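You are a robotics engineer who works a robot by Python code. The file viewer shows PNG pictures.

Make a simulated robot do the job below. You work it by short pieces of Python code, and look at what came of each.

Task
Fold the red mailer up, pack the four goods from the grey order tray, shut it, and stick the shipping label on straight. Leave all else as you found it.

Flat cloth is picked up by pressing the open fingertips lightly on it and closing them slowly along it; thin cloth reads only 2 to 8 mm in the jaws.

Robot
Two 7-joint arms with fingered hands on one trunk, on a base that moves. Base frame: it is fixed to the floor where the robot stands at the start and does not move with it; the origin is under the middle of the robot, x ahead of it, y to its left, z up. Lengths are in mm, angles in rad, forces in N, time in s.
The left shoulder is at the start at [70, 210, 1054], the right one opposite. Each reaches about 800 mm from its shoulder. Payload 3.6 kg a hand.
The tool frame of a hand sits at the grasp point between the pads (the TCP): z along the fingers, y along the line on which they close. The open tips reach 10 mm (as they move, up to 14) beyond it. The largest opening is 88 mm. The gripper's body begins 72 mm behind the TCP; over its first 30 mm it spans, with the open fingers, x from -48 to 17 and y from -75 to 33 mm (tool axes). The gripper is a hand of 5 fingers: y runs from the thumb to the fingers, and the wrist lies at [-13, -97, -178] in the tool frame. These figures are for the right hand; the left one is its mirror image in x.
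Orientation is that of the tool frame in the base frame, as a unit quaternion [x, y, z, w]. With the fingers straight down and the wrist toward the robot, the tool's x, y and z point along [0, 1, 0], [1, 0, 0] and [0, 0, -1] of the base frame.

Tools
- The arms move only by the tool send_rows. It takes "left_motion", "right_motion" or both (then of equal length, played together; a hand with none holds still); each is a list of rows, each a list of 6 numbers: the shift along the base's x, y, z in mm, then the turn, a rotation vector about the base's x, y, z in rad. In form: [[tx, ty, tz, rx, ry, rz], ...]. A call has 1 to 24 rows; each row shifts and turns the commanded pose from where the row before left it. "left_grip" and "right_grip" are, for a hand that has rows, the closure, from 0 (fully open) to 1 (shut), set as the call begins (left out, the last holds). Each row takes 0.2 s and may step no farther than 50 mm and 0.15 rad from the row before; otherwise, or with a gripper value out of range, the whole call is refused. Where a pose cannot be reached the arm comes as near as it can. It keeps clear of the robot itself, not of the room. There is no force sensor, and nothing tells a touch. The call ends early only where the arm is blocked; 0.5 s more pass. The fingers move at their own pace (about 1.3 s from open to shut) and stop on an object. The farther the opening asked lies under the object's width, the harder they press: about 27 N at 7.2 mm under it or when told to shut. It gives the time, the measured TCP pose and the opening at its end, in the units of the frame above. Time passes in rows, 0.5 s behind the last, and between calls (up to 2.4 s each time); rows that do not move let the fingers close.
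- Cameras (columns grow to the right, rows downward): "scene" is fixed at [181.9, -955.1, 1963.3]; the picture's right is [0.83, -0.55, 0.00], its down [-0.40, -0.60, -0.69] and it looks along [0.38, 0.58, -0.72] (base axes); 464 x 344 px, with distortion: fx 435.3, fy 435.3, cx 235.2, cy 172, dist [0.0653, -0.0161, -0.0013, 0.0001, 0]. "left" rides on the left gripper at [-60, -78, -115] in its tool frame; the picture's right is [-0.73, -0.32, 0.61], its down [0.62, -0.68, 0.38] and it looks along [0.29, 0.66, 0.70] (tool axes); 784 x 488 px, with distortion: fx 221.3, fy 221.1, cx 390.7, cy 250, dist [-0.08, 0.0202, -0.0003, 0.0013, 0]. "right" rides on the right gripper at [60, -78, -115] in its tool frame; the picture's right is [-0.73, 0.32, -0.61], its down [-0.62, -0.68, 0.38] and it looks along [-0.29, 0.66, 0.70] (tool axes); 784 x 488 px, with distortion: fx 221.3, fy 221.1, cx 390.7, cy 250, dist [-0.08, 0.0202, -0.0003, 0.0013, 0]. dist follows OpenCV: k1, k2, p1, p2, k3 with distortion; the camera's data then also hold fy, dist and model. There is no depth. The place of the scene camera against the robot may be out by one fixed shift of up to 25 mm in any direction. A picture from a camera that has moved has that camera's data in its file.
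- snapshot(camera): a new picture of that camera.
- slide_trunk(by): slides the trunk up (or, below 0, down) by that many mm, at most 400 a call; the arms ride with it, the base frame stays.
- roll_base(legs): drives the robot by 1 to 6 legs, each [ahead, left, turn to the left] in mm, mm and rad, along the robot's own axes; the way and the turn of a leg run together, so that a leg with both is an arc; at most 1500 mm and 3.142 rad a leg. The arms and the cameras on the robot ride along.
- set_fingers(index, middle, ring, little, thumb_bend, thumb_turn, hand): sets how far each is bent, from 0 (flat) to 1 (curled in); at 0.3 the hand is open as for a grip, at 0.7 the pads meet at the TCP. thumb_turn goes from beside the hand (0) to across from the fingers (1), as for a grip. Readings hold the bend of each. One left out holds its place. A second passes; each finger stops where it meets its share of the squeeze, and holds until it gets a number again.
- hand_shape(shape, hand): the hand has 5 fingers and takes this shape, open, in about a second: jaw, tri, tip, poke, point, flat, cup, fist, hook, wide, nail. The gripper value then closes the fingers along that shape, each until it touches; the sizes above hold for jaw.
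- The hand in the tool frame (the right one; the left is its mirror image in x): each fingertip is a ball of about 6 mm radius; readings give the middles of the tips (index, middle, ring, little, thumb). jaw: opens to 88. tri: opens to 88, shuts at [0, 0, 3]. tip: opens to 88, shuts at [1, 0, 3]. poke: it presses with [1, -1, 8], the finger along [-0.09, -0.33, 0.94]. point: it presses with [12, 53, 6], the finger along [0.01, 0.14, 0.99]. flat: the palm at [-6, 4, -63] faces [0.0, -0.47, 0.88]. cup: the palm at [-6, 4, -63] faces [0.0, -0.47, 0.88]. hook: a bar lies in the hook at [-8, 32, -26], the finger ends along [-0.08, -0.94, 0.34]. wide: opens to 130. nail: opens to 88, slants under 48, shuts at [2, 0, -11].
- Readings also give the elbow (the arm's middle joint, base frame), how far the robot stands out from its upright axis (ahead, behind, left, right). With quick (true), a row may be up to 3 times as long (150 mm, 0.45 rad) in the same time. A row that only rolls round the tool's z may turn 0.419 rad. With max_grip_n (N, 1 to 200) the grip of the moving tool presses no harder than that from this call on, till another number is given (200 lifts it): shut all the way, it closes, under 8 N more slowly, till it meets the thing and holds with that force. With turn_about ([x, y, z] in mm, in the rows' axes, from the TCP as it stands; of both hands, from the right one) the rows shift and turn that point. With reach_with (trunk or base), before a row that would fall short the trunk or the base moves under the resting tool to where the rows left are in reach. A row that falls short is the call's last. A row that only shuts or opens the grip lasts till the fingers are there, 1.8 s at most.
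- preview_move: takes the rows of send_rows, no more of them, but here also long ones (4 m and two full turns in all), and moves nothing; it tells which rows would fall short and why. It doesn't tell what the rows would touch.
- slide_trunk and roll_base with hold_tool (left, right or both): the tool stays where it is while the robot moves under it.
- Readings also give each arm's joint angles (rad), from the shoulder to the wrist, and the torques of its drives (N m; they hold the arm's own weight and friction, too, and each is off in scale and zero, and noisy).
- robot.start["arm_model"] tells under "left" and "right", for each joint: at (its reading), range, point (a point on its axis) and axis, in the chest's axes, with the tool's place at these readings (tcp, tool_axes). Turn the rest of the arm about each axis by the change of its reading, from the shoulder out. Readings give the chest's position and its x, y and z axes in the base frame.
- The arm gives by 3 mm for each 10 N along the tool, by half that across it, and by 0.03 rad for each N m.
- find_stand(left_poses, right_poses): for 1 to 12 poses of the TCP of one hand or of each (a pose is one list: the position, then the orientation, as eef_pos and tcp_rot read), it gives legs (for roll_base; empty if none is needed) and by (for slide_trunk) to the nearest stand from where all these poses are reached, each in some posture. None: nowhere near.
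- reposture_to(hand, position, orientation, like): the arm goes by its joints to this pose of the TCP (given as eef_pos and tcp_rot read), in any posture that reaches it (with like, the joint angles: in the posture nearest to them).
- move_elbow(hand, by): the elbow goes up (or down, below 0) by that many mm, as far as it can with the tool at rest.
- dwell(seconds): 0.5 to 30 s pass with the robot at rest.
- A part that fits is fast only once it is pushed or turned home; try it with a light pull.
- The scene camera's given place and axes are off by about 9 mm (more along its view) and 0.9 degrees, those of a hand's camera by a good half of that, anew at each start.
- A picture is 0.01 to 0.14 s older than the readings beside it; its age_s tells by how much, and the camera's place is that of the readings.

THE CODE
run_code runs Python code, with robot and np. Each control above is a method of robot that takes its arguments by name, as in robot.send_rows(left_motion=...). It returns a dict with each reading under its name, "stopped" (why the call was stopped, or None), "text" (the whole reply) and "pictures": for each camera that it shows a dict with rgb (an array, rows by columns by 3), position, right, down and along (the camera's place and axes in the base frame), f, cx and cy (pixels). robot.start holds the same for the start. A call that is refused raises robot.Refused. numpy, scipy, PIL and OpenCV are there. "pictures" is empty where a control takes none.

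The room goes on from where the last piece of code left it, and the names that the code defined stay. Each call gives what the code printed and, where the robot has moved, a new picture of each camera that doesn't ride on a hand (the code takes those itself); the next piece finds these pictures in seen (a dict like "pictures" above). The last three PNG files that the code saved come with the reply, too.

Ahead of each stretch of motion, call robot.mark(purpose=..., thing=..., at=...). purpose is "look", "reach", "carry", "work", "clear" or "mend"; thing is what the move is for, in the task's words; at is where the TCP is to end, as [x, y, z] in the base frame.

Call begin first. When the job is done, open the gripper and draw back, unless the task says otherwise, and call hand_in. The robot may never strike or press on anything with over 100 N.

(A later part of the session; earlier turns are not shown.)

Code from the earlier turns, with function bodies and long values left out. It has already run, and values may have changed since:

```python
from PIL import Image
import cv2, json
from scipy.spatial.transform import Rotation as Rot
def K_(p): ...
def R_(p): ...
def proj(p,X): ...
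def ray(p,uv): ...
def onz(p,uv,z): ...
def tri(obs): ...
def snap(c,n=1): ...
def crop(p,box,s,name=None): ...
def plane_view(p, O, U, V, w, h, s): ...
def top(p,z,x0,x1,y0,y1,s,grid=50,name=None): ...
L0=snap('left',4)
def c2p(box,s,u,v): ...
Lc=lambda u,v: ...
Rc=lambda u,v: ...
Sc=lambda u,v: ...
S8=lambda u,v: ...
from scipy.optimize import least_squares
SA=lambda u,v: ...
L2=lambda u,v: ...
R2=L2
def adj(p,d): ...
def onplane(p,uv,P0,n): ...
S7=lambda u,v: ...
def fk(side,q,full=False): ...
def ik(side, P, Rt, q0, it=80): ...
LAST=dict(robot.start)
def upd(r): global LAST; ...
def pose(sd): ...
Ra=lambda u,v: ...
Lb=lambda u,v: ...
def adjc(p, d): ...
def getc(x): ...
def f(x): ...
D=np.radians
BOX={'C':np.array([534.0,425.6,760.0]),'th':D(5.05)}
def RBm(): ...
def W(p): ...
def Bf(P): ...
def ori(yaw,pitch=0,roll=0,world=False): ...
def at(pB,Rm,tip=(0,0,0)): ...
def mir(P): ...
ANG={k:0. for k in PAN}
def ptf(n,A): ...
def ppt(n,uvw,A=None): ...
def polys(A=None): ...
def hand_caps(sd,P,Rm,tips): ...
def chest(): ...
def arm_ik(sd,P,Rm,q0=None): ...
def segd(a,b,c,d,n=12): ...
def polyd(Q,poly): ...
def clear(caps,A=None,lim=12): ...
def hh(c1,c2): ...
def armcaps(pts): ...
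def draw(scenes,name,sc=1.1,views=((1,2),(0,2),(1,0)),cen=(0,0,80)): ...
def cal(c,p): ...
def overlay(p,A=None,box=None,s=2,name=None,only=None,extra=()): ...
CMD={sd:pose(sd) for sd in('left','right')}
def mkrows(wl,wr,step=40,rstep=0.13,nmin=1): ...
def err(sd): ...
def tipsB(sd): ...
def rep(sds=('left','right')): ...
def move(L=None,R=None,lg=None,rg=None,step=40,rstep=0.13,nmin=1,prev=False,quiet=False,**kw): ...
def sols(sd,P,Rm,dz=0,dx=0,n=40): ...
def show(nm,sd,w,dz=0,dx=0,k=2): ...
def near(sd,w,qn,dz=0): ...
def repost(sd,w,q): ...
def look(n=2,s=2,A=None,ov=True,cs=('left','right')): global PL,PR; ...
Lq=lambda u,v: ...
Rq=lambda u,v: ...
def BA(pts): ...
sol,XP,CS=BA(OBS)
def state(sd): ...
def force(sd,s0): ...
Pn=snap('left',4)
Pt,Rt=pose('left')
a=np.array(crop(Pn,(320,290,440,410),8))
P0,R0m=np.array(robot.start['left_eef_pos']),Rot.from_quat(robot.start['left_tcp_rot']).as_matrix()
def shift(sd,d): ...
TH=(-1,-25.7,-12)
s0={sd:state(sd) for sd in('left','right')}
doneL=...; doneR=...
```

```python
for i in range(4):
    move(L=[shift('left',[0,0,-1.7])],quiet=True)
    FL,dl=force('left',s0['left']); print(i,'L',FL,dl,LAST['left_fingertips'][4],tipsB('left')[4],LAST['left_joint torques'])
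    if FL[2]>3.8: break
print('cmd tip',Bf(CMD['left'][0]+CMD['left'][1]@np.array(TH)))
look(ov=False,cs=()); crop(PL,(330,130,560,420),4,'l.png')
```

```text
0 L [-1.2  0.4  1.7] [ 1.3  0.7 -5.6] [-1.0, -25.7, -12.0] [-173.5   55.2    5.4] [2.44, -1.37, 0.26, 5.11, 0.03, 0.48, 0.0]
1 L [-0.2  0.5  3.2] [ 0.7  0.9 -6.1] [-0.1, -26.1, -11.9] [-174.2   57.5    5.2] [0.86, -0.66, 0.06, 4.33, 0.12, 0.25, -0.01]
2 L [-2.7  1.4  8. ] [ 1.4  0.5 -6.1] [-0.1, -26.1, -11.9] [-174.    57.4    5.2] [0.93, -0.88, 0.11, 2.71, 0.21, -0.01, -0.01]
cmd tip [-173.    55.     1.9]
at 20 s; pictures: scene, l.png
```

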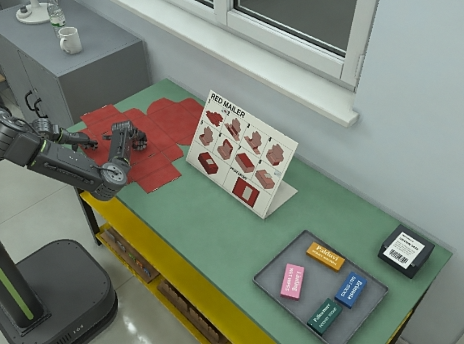

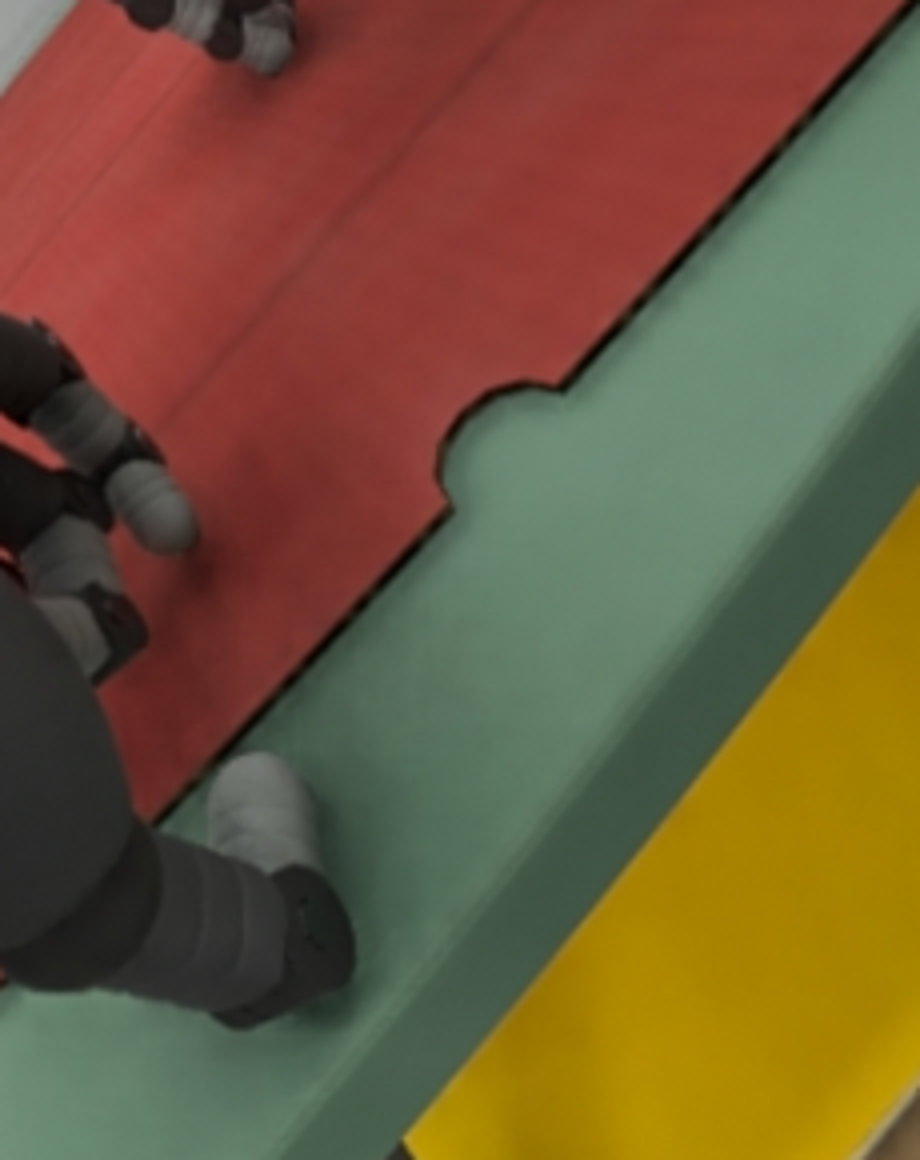

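```python
robot.mark(purpose='work',thing='red mailer front wall',at=W([-134,51,-4]).round().tolist())
ims=[]
for d in([8,0,0.8],[3,0,0],[3,0,0]):
    move(L=[shift('left',d)],step=3,quiet=True)
    FL,dl=force('left',s0['left']); FR,dr=force('right',s0['right']); print('L',FL,dl,LAST['left_fingertips'][4],tipsB('left')[4],'R',FR,dr)
    look(ov=False,cs=()); ims.append(np.array(crop(PL,(345,210,480,390),4)))
Image.fromarray(np.hstack(ims)).save('l.png')
```

```text
L [-4.1  0.2  6.5] [ 8.9  0.6 -5.7] [-0.5, -27.5, -11.0] [-168.6   57.8    4.9] R [1.9 0.2 5.7] [ 2.3  1.3 -3.9]
L [-4.5  0.8  7.7] [11.2  0.6 -6.5] [0.5, -26.1, -12.3] [-164.4   55.9    5.2] R [ 1.5 -0.8  6.8] [ 2.3  1.3 -3.9]
L [-6.6  0.8  7.4] [14.4  2.  -5. ] [-0.5, -27.0, -11.1] [-161.5   57.2    5.2] R [ 1.3 -1.2  6.9] [ 2.3  1.3 -3.9]
at 22 s; pictures: scene, l.png
```

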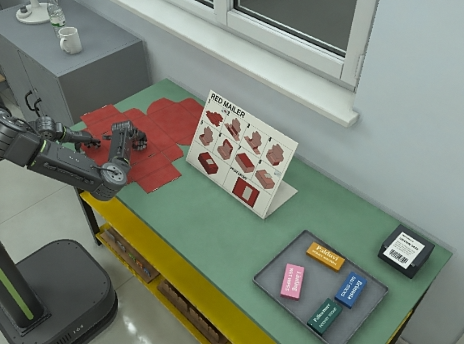

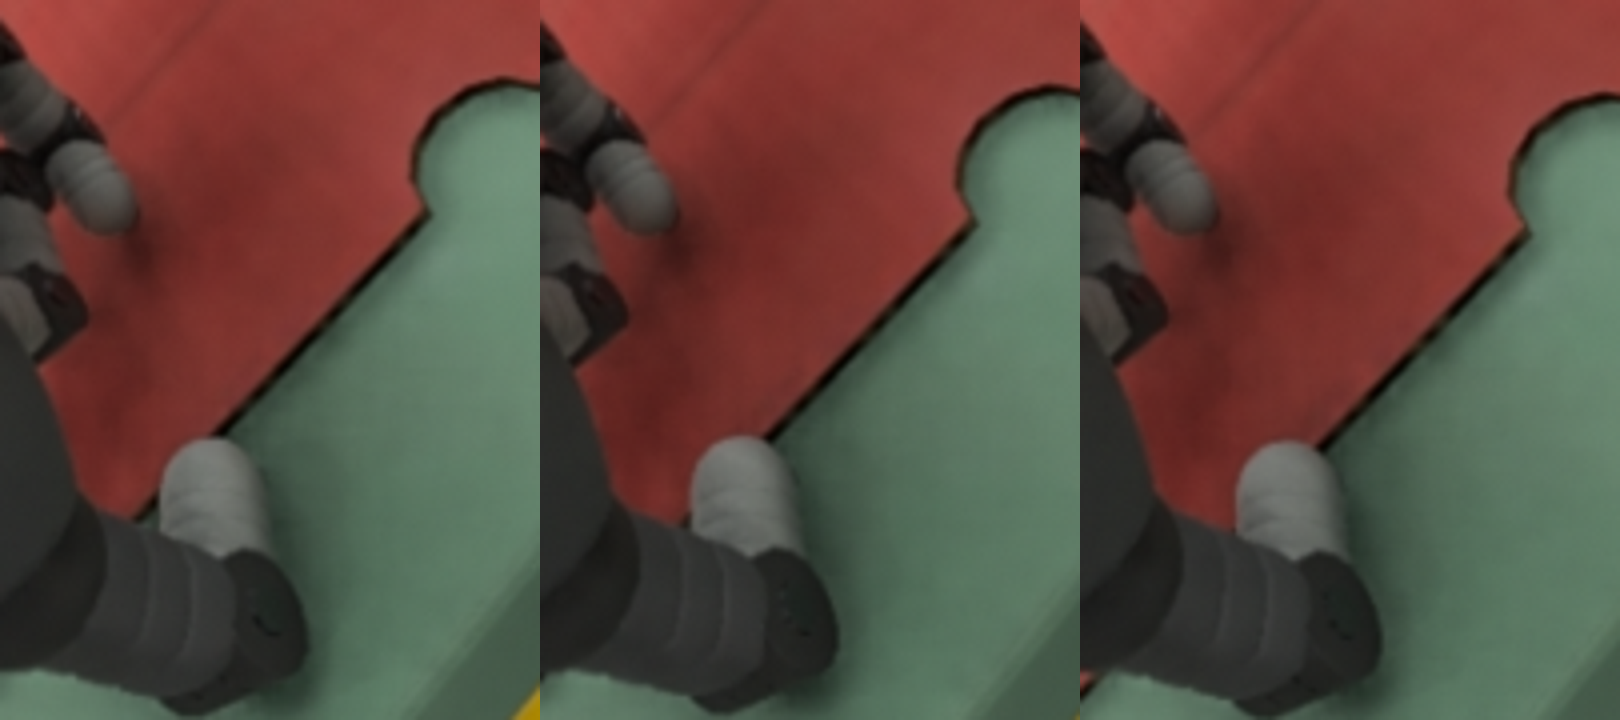

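```python
ims=[]
def edge_u(p):
    return Bf(onz(p,[c2p((345,210),4,450,232)],BOX['C'][2]+0.7))
print(edge_u(PL))
for d in([2.5,0,0],[2.5,0,0]):
    move(L=[shift('left',d)],step=3,quiet=True)
    FL,dl=force('left',s0['left']); FR,dr=force('right',s0['right']); print('L',FL,dl,LAST['left_fingertips'][4],tipsB('left')[4],'R',FR,dr)
    look(ov=False,cs=()); ims.append(np.array(crop(PL,(345,210,480,390),4)))
    if FL[0]<-11: break
Image.fromarray(np.hstack(ims)).save('l.png')
overlay(PR,s=2,name='r.png');
```

```text
[[-159.964   11.765    0.7  ]]
L [-7.6  0.9  6.8] [17.1  2.1 -5.7] [-0.8, -28.6, -10.8] [-162.3   56.7    4.9] R [ 1.6 -0.9  7. ] [ 2.3  1.3 -3.9]
L [-8.7  2.   8.6] [19.   1.2 -5.6] [-0.8, -28.6, -10.8] [-158.5   57.6    4.3] R [ 1.8 -0.7  5.9] [ 2.3  1.3 -3.9]
at 24 s; pictures: scene, l.png, r.png
```

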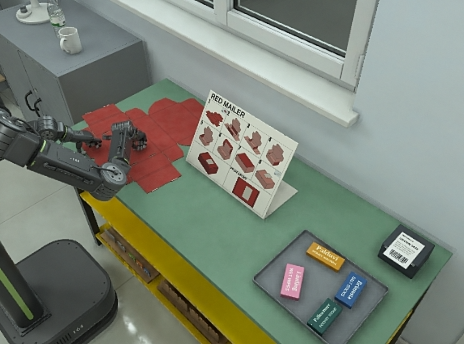

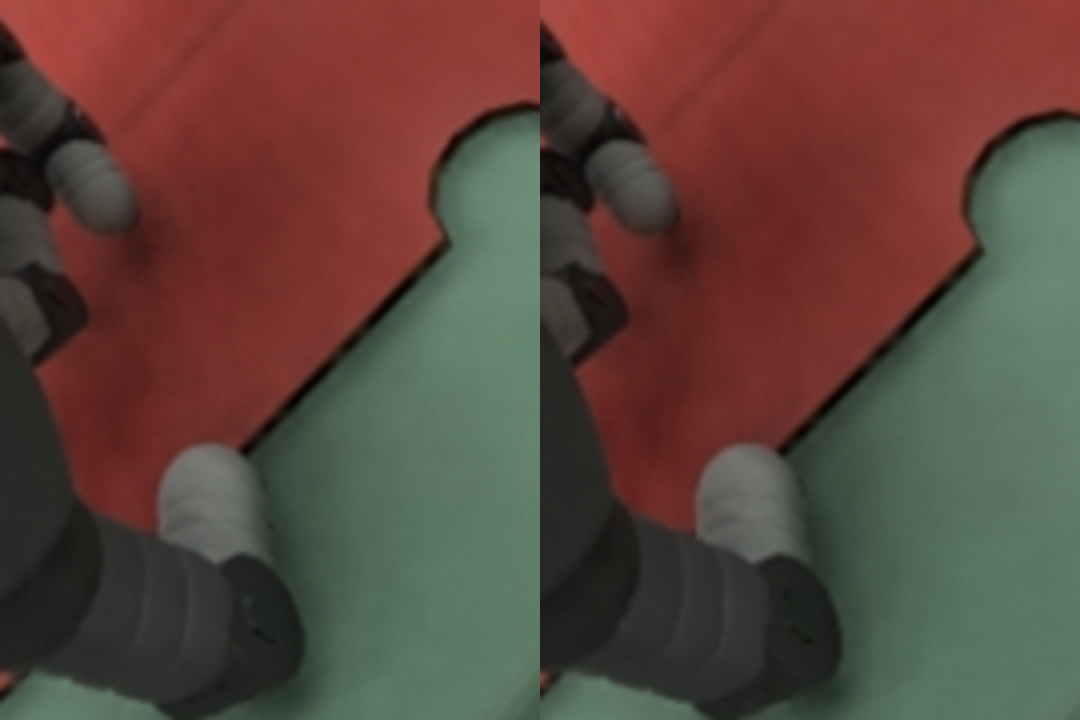

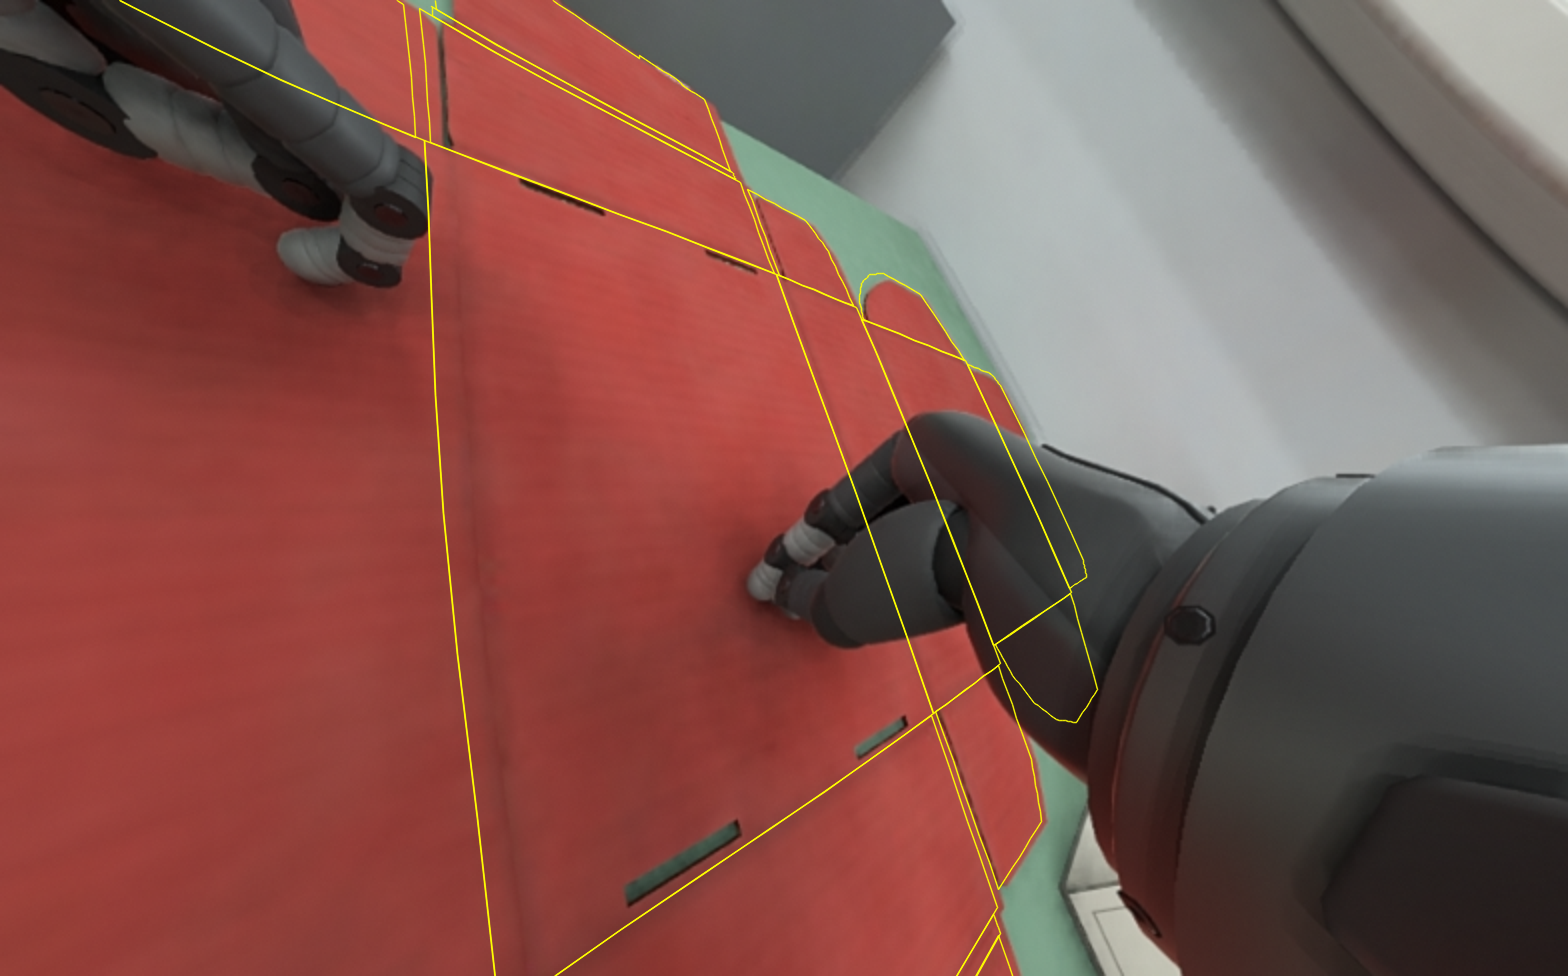

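```python
move(L=[shift('left',[0.5,0,4]),shift('left',[2,0,14])],step=4,quiet=True)
FL,dl=force('left',s0['left']); FR,dr=force('right',s0['right']); print('L',FL,dl,LAST['left_fingertips'][4],tipsB('left')[4],'R',FR,dr)
look(ov=True)
```

```text
L [-1.2 -0.1  0.7] [21.6 -1.4  5.1] [-1.1, -24.5, -11.6] [-152.3   53.6   16.4] R [1.5 0.1 6.5] [ 1.5  2.3 -3. ]
at 25 s; pictures: scene, l.png, r.png
```

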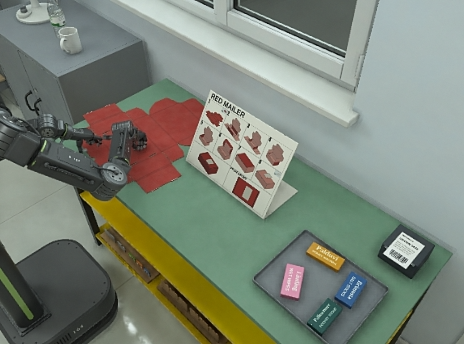

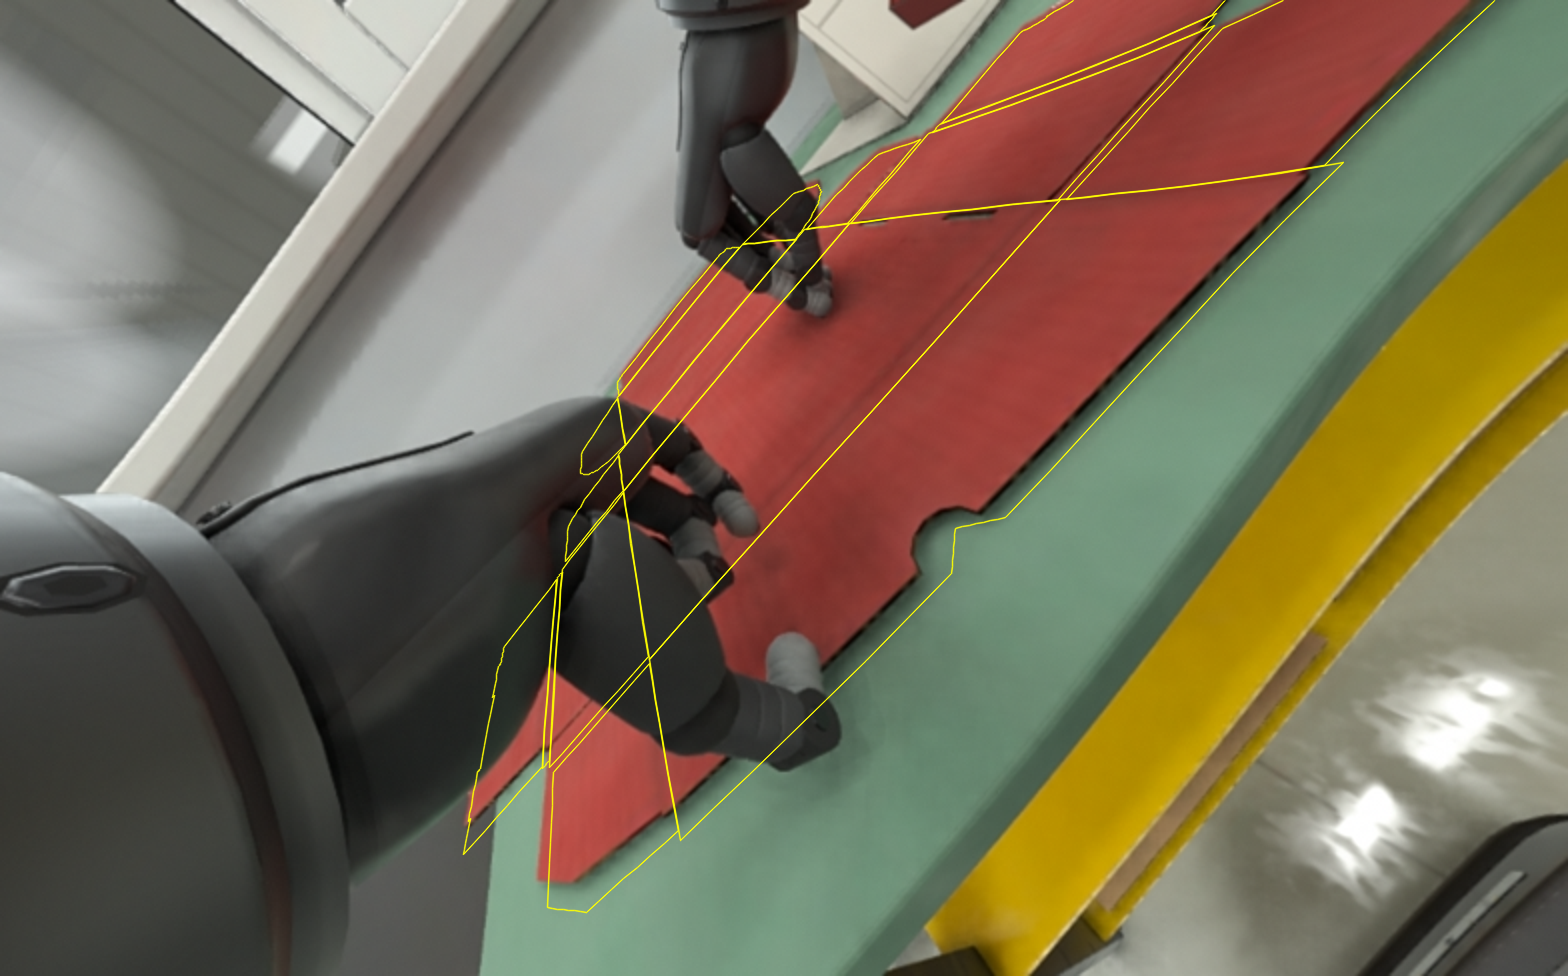

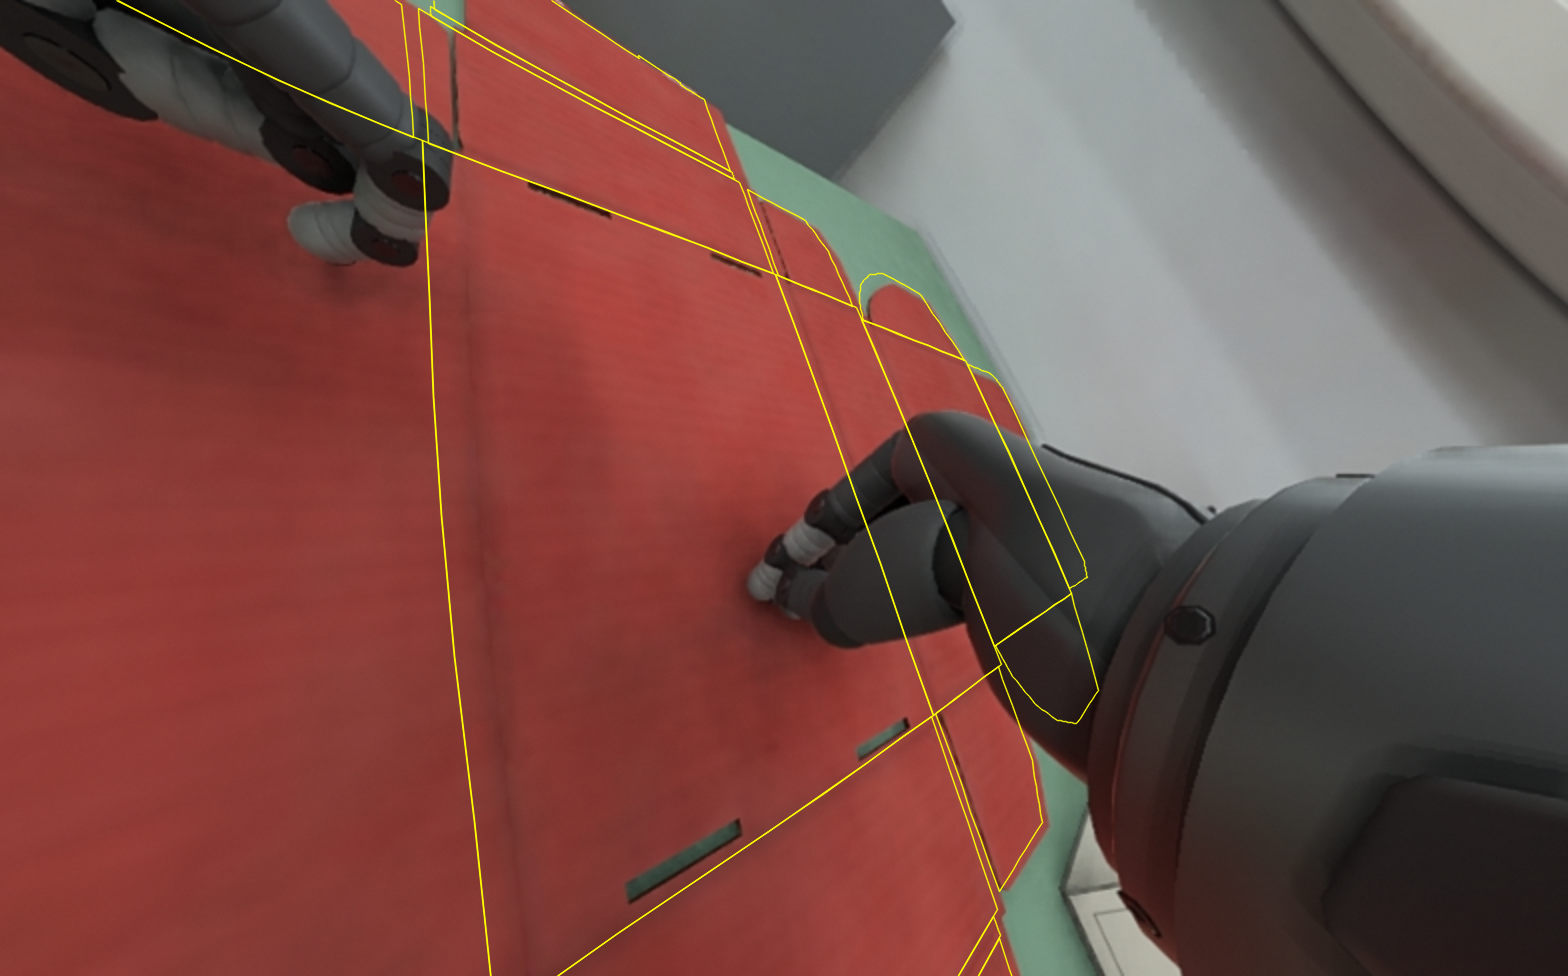

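```python
def fit(obs,free,prior=None,apply=True,verbose=True):
    # obs: (picture,(u,v) px,panel,(u,v[,w]) flat)
    def get(): return np.array([BOX['C']['xyz'.index(k)] if k in('x','y','z') else np.degrees(BOX['th']) if k=='th' else ANG[k] for k in free],float)
    def put(x):
        for k,v in zip(free,x):
            if k in('x','y','z'): BOX['C']['xyz'.index(k)]=v
            elif k=='th': BOX['th']=D(v)
            else: ANG[k]=float(v)
    x0=get()
    def f(x):
        put(x); return np.concatenate([proj(p,W(ppt(n,q)))[0]-np.array(uv) for p,uv,n,q in obs]+[(x-x0)*0.005])
    s=least_squares(f,x0,loss='soft_l1'); r=f(s.x)[:2*len(obs)].reshape(-1,2)
    if verbose: print(dict(zip(free,s.x.round(1).tolist())),'res',np.linalg.norm(r,axis=1).round(1))
    if not apply: put(x0)
BOX['C'][2]=762.0
SL={'RF':(-43.3,-119.3),'RB':(43.3,-119.3),'LF':(-43.3,119.3),'LB':(43.3,119.3)}
fit([(PR,L2(683,862),'base',SL['RF']),(PR,L2(881,739),'base',SL['RB']),(PR,L2(569,199),'base',SL['LF']),(PR,L2(736,264),'base',SL['LB']),
     (PL,L2(978,510),'front',(-159.4,-11.3)),(PL,L2(916,572),'front',(-159.4,11.3)),(PL,L2(1309,174),'front',(-159,-123)),(PL,L2(668,812),'front',(-159,123)),(PL,L2(539,879),'eFL',(-141,200))],['x','y','th'])
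E=np.vstack([onz(CS['R1'],[Ra(5,1148),Ra(530,1355),R2(560,842),R2(900,968)],760),onz(CS['L1'],[Lb(1045,1184),Lb(1530,962)],760),onz(CS['R0'],[R2(5,298),R2(780,636)],760)])
print(E.round(1)); pf=np.polyfit(E[:,1],E[:,0],1); print(pf,np.degrees(np.arctan(-pf[0])),(np.polyval(pf,E[:,1])-E[:,0]).round(1))
aT=np.arctan(-pf[0]); nT=np.array([np.cos(aT),np.sin(aT),0]); lT=np.array([-np.sin(aT),np.cos(aT),0]); OT=np.array([np.polyval(pf,644),644,760.])
def Tf(P): return np.c_[(np.atleast_2d(P)-OT)@nT,(np.atleast_2d(P)-OT)@lT].round(1)
print(Tf(BOX['C']),Tf(XP['tFL']),Tf(XP['tBL']),Tf(XP['cabF']),Tf(XP['cBL']),Tf(XP['cBR']),Tf(np.r_[LAST['robot x, y, heading'][:2],0]))
print(Tf(W([[-159,124,0],[-159,-124,0],[-82,-124,0],[-82,-204,0],[-76,-287,0],[-76,287,0],[76,287,0]])))
```

```text
{'x': 538.7, 'y': 426.3, 'th': 3.6} res [0.3 0.8 1.2 1.1 2.8 3.5 4.3 1.1 2.1]
[[ 355.8  327.   760. ]
 [ 374.8  233.7  760. ]
 [ 404.2   52.5  760. ]
 [ 481.2 -265.8  760. ]
 [ 286.1  643.2  760. ]
 [ 304.7  560.2  760. ]
 [ 416.    46.   760. ]
 [ 520.1 -436.8  760. ]]
[ -0.215 423.99 ] 12.11079997289422 [-2.  -1.   8.5 -0.2 -0.1 -0.9 -1.9 -2.4]
[[ 201.6 -265.9]] [[0.8 0. ]] [[618.9   3.6]] [[163.9 158.6]] [[ 299.7 -507.9]] [[ 296. -928.]] [[-317.4 -257.1]]
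[[  62.6 -119.8]
 [  26.  -365. ]
 [ 102.1 -376.4]
 [  90.3 -455.5]
 [  83.9 -538.5]
 [ 168.8   29.2]
 [ 319.2    6.7]]
at 25 s; pictures: none, as the robot has not moved
```

```python
dv=-116*nT+25*lT
Cold=BOX['C'].copy(); BOX['C']=Cold+dv
TH=(-1,-25.5,-11.8)
oL=ori(-32,22)
wL=[at([-180,55,30],oL,TH),at([-178,55,-12],oL,TH),at([-145,55,-11],oL,TH)]
q=LAST['left_joint angles']
def arc(t,r,v,off=8): return [-83.5-r*np.cos(D(t))-off*np.sin(D(t)),v,r*np.sin(D(t))-off*np.cos(D(t))]
wA=[at(arc(t,62 if t<30 else 65,55),oL,TH) for t in(15,30,45,60,75,90,102,113)]
for w in wL+wA:
    q,ep,er,pp=arm_ik('left',*w,q); print(q.round(2),round(ep,1),Tf(pp[3]),pp[3][2].round(),Tf(pp[5]))
wR=(CMD['right'][0]+dv,CMD['right'][1]); print(arm_ik('right',*wR)[:3])
cR=hand_caps('right',*wR,LAST['right_fingertips']); cL=hand_caps('left',*wA[-1],LAST['left_fingertips']); cL0=hand_caps('left',*wL[-1],LAST['left_fingertips'])
print(hh(cL,cR),clear(cR,dict(ANG,front=115)),clear(cL,dict(ANG,front=113)))
draw([(ANG,[cL0,cR]),(dict(ANG,front=113),[cL,cR])],'a.png',cen=(-60,0,80))
move(L=[wL[0]],R=[wR],step=15,prev=True);
```

```text
[-0.66  0.66 -0.48  2.31  0.03 -0.4   0.14] 0.0 [[-381.7  126.7]] 990.0 [[-173.1  -66.1]]
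[-0.61  0.62 -0.51  2.15  0.03 -0.29  0.12] 0.0 [[-375.9  116.6]] 979.0 [[-171.1  -66.4]]
[-0.48  0.62 -0.56  2.11  0.08 -0.34  0.14] 0.0 [[-346.4  116. ]] 964.0 [[-138.4  -71.3]]
[-0.5   0.64 -0.54  2.19  0.08 -0.4   0.14] 0.0 [[-348.3  120.8]] 968.0 [[-138.9  -71.2]]
[-0.5   0.65 -0.53  2.25  0.09 -0.45  0.15] 0.0 [[-347.3  124.6]] 971.0 [[-137.2  -71.5]]
[-0.47  0.66 -0.53  2.29  0.11 -0.51  0.16] 0.0 [[-339.1  126.9]] 969.0 [[-128.7  -72.8]]
[-0.42  0.67 -0.53  2.31  0.15 -0.56  0.16] 0.0 [[-326.9  127.7]] 965.0 [[-116.6  -74.6]]
[-0.35  0.66 -0.54  2.31  0.18 -0.61  0.17] 0.0 [[-311.9  126.9]] 960.0 [[-101.9  -76.8]]
[-0.28  0.66 -0.55  2.29  0.22 -0.64  0.16] 0.0 [[-295.7  124.6]] 955.0 [[-85.5 -79.2]]
[-0.23  0.65 -0.57  2.26  0.25 -0.65  0.16] 0.0 [[-282.8  121.8]] 951.0 [[-72.  -81.3]]
[-0.18  0.63 -0.58  2.22  0.27 -0.65  0.15] 0.0 [[-271.8  118.8]] 948.0 [[-59.8 -83.1]]
(array([ 0.43 ,  0.59 , -1.132,  1.941,  0.314, -1.012,  0.55 ]), np.float64(0.013090690293680794), np.float64(2.204818467396425e-05))
(62, 't0', 'palm') {('t0', 'base'): -4, ('t1', 'base'): -4, ('t2', 'base'): -1, ('t3', 'base'): 8, ('t4', 'base'): -2, ('t0', 'table'): -1, ('t1', 'table'): -1, ('t2', 'table'): 2, ('t3', 'table'): 11, ('t4', 'table'): 1} {('t4', 'front'): 1}
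10 rows; every row is in reach
left fingertips at the last pose, as now bent (base frame): [[279.0, 446.0, 811.0], [250.0, 472.0, 827.0], [251.0, 486.0, 832.0], [253.0, 495.0, 837.0], [237.0, 469.0, 793.0]]
right fingertips at the last pose, as now bent (base frame): [[424.0, 374.0, 765.0], [437.0, 366.0, 765.0], [448.0, 359.0, 767.0], [459.0, 352.0, 777.0], [431.0, 372.0, 767.0]]
at 25 s; pictures: scene, a.png
```

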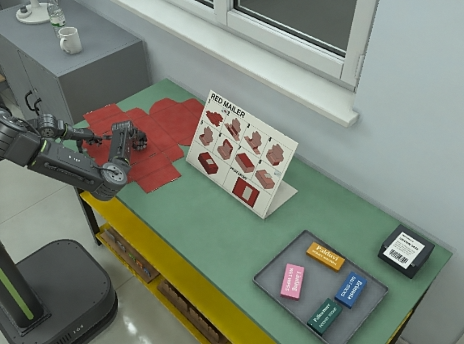

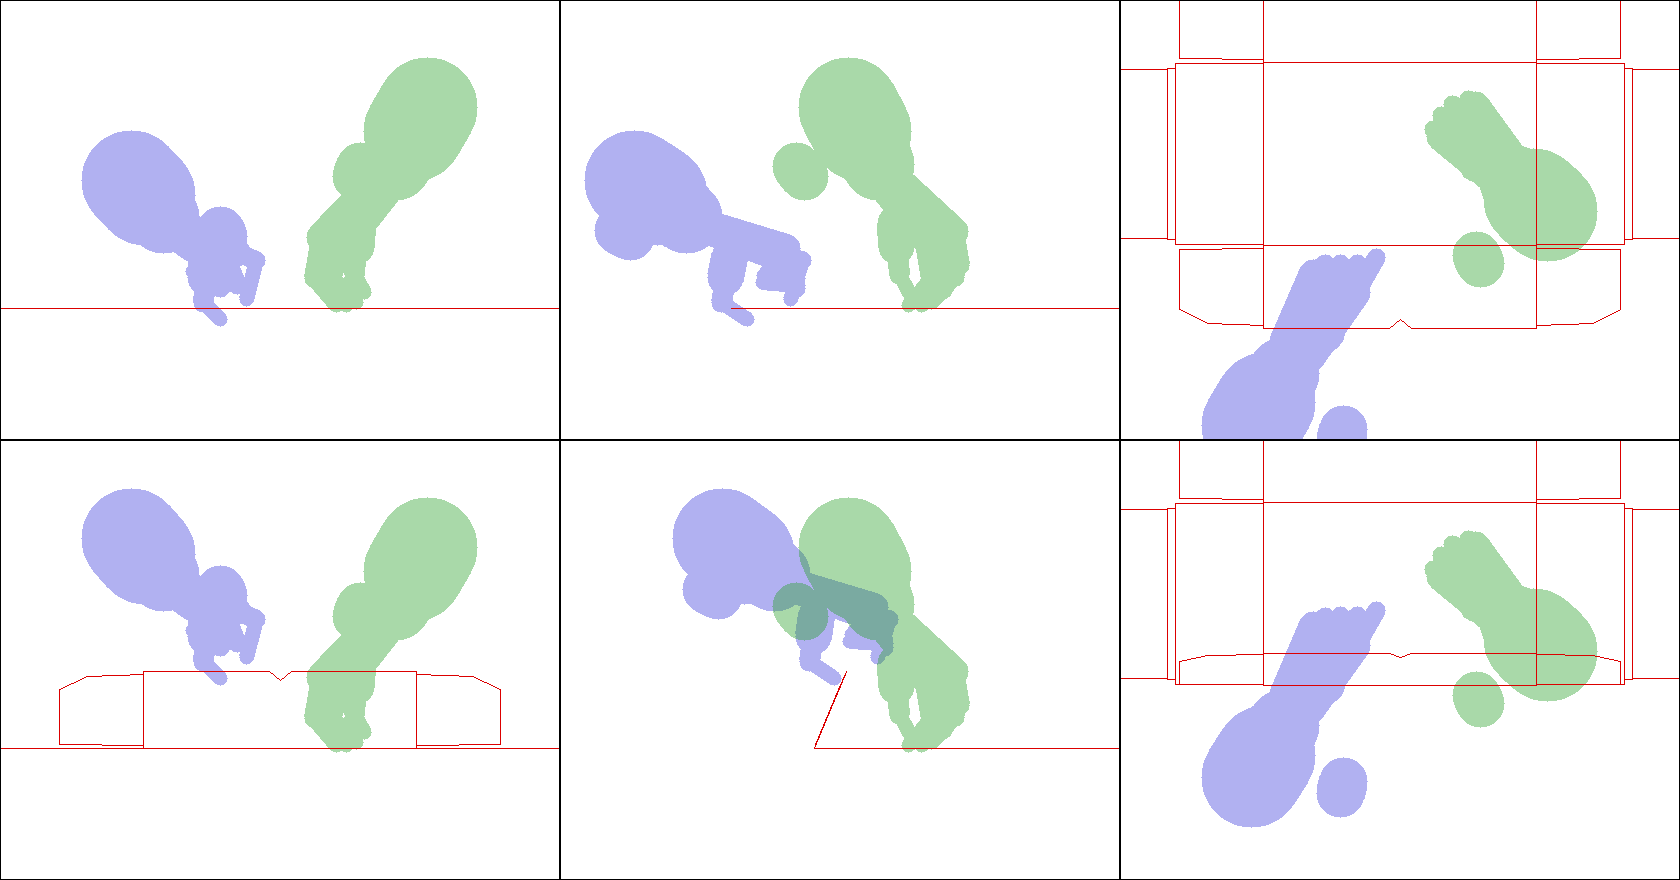

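```python
robot.mark(purpose='work',thing='red mailer',at=wR[0].round().tolist())
move(L=[wL[0]],R=[wR],step=13)
print(force('right',s0['right'])[0])
look()
```

```text
left B [-155.4   41.7   30. ] err [0.3 0.7 1.4] [-0.2  0.1 -0. ] open 40.7 q [-0.654, 0.67, -0.489, 2.314, 0.002, -0.396, 0.18]
right B [  7.9 -54.4   9.4] err [2.5 0.  4.9] [ 0.2 -0.2  0. ] open 0.2 q [0.435, 0.592, -1.126, 1.953, 0.316, -1.023, 0.548]
[ 4.7 -1.1  9. ]
at 29 s; pictures: scene, l.png, r.png
```

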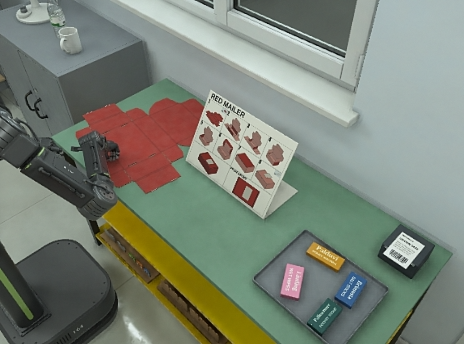

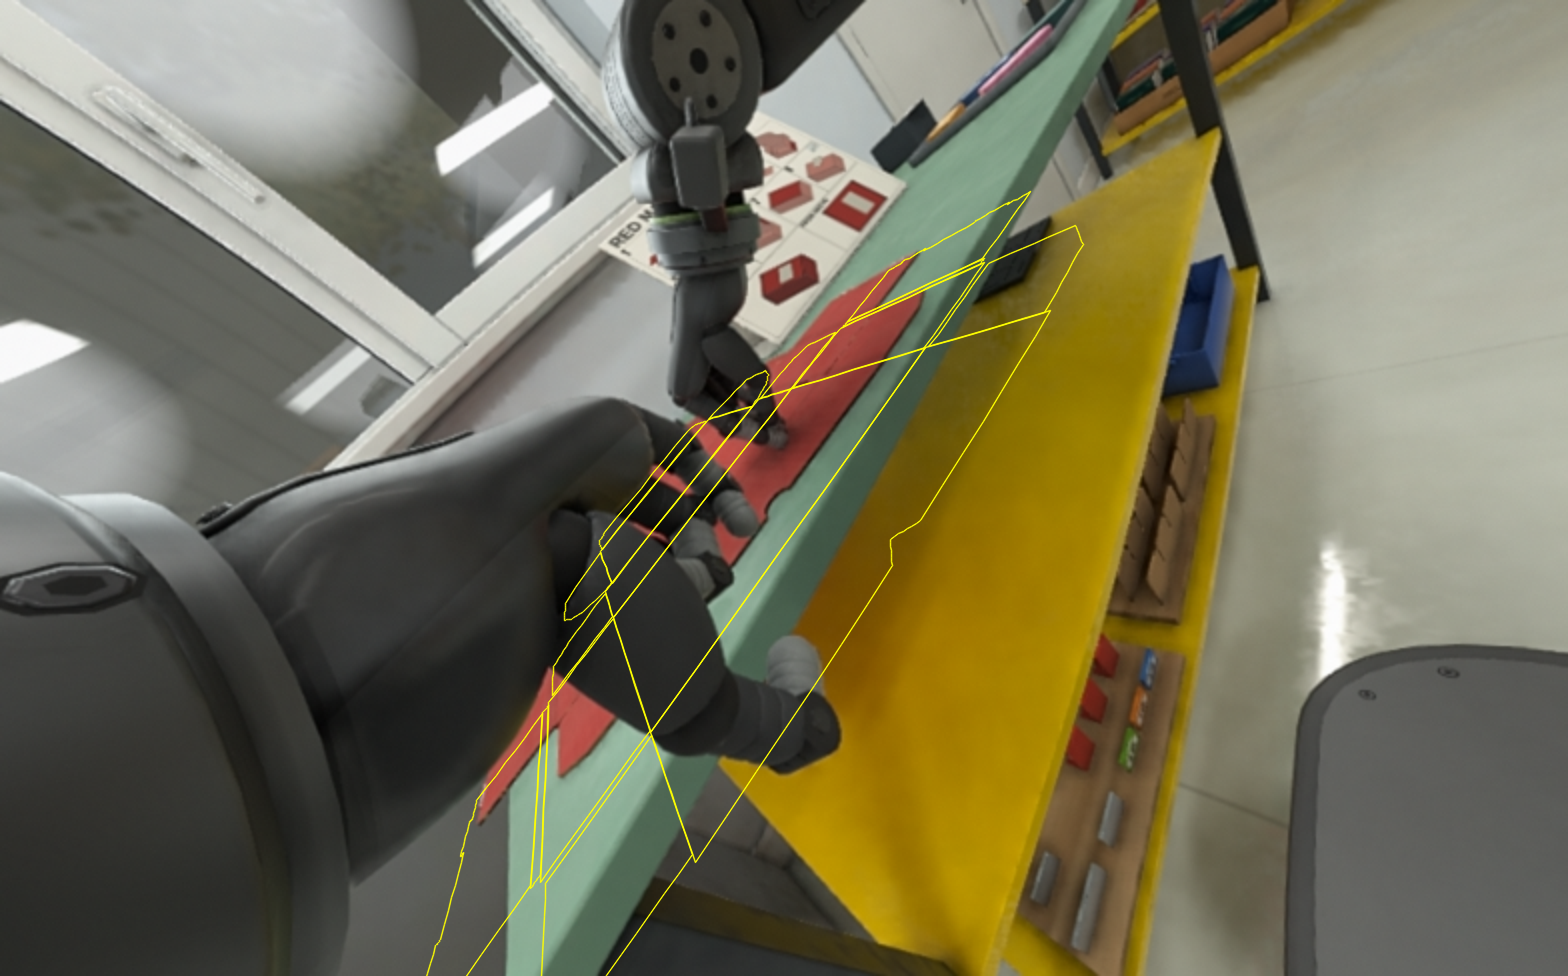

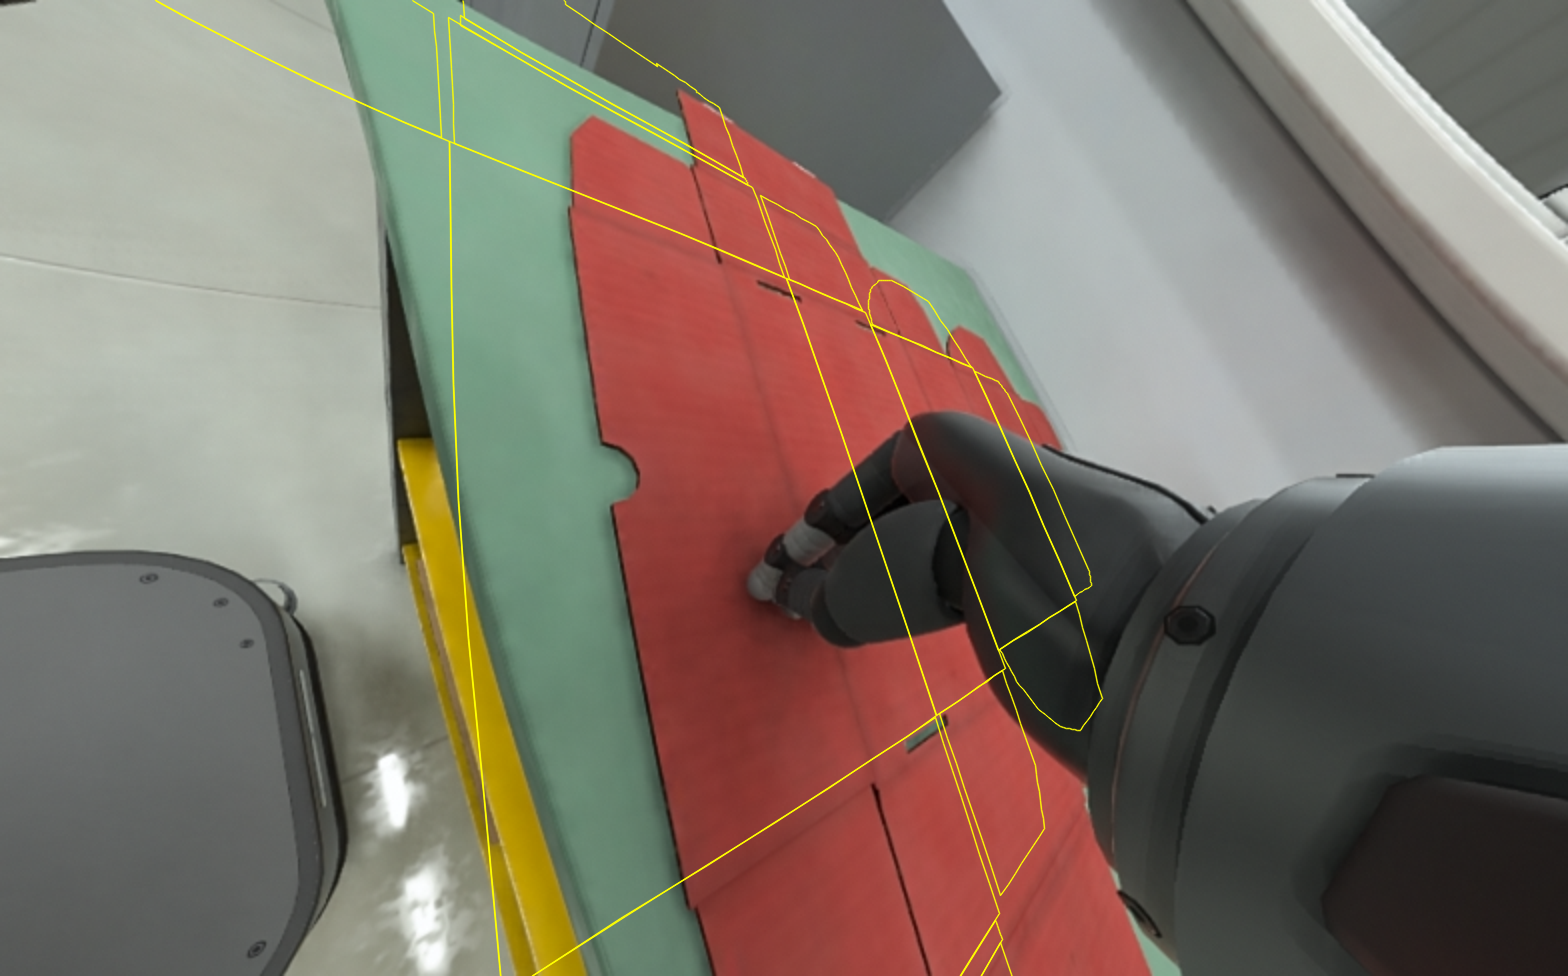

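```python
BOX['C']=Cold.copy()
oH=ori(55,-2)
robot.mark(purpose='mend',thing='red mailer',at=W([12,-38,8]).round().tolist())
move(R=[shift('right',[6,0,18]),at([-30,-38,30],oH),at([12,-38,22],oH),at([12,-38,12],oH)],rg=0.0,step=25,nmin=2)
s0['right']=state('right')
for i in range(5):
    move(R=[shift('right',[0,0,-4 if i==0 else -2])],quiet=True)
    FR,dr=force('right',s0['right']); print(i,FR,dr,LAST['right_fingertips'],tipsB('right')[:,2])
    if FR[2]>7: break
look(cs=('right',))
```

```text
right B [ 11.6 -36.9  12.4] err [-0.4  1.1  0.4] [-0.1  0.2  0.2] open 87.9 q [0.731, 0.461, -1.126, 1.464, 0.813, -0.88, 0.058]
0 [1.  1.6 4.6] [ 1.3  0.7 -0.5] [[6.0, 49.7, 2.9], [-8.2, 50.4, 3.1], [-22.7, 49.9, -0.4], [-35.9, 46.4, -15.5], [-0.1, -51.9, 1.6]] [ 8.7  8.4 11.9 27.1 12.5]
1 [1.7 1.5 6.4] [ 0.8 -0.2 -1.4] [[6.0, 49.7, 2.9], [-8.6, 50.7, 3.0], [-22.7, 49.9, -0.4], [-35.9, 46.4, -15.5], [-0.1, -51.9, 1.6]] [ 7.6  7.4 10.8 26.  11. ]
2 [2.2 1.  8.9] [ 1.8  1.2 -1.3] [[6.0, 49.7, 2.9], [-9.8, 49.3, 2.9], [-22.7, 49.9, -0.4], [-35.9, 46.4, -15.5], [-0.1, -51.9, 1.6]] [ 9.   9.  12.3 27.4 11.8]
at 33 s; pictures: scene, r.png
```

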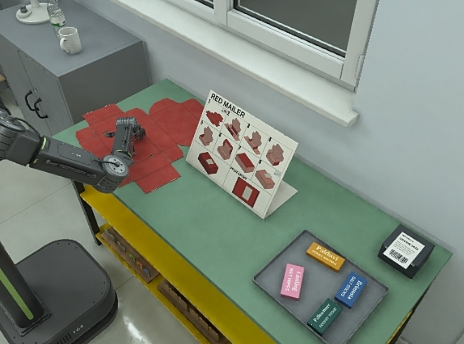

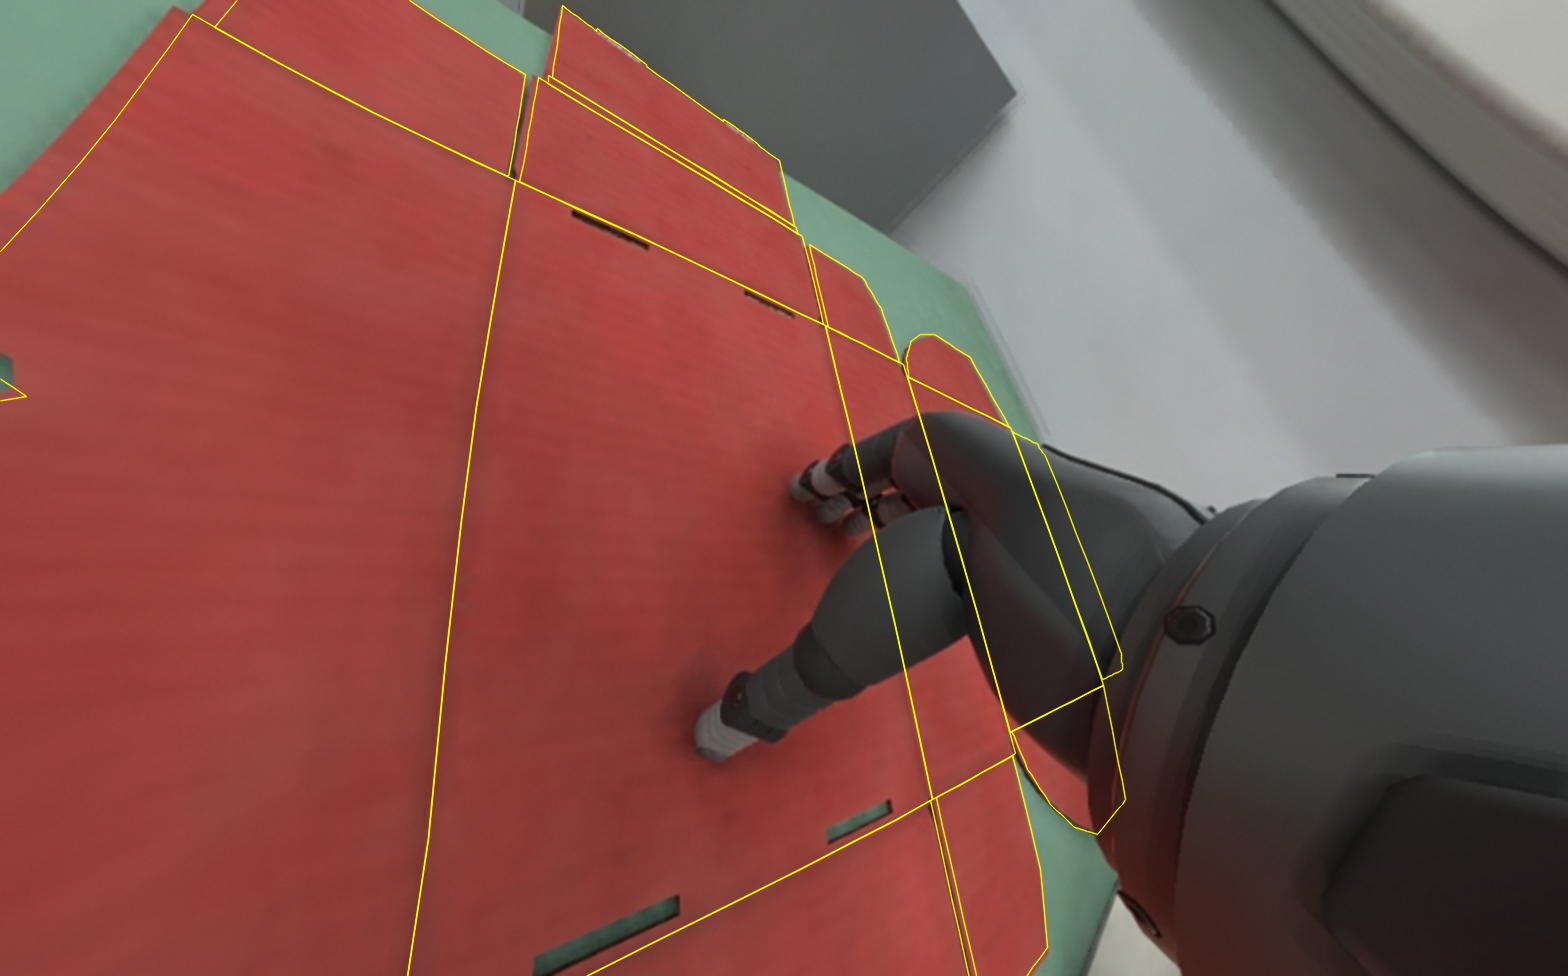

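```python
robot.mark(purpose='work',thing='red mailer',at=(CMD['right'][0]+dv).round().tolist())
oH=ori(55,-4); Pg=CMD['right'][0].copy()+[0,0,0.5]
move(R=[(Pg+dv*0.02,oH),(Pg+dv*0.27,oH)],step=10)
print(force('right',s0['right'])[0],tipsB('right')[:,2])
BOX['C']=Cold+dv*0.27
look(cs=('right',))
```

```text
right B [-17.8 -34.7  11. ] err [2.2 1.2 6.5] [ 1.1 -1.2 -0.3] open 87.6 q [0.691, 0.49, -1.15, 1.585, 0.712, -0.915, 0.18]
[6.9 3.5 7.3] [ 6.9  6.4  9.4 24.8 11.6]
at 34 s; pictures: scene, r.png
```

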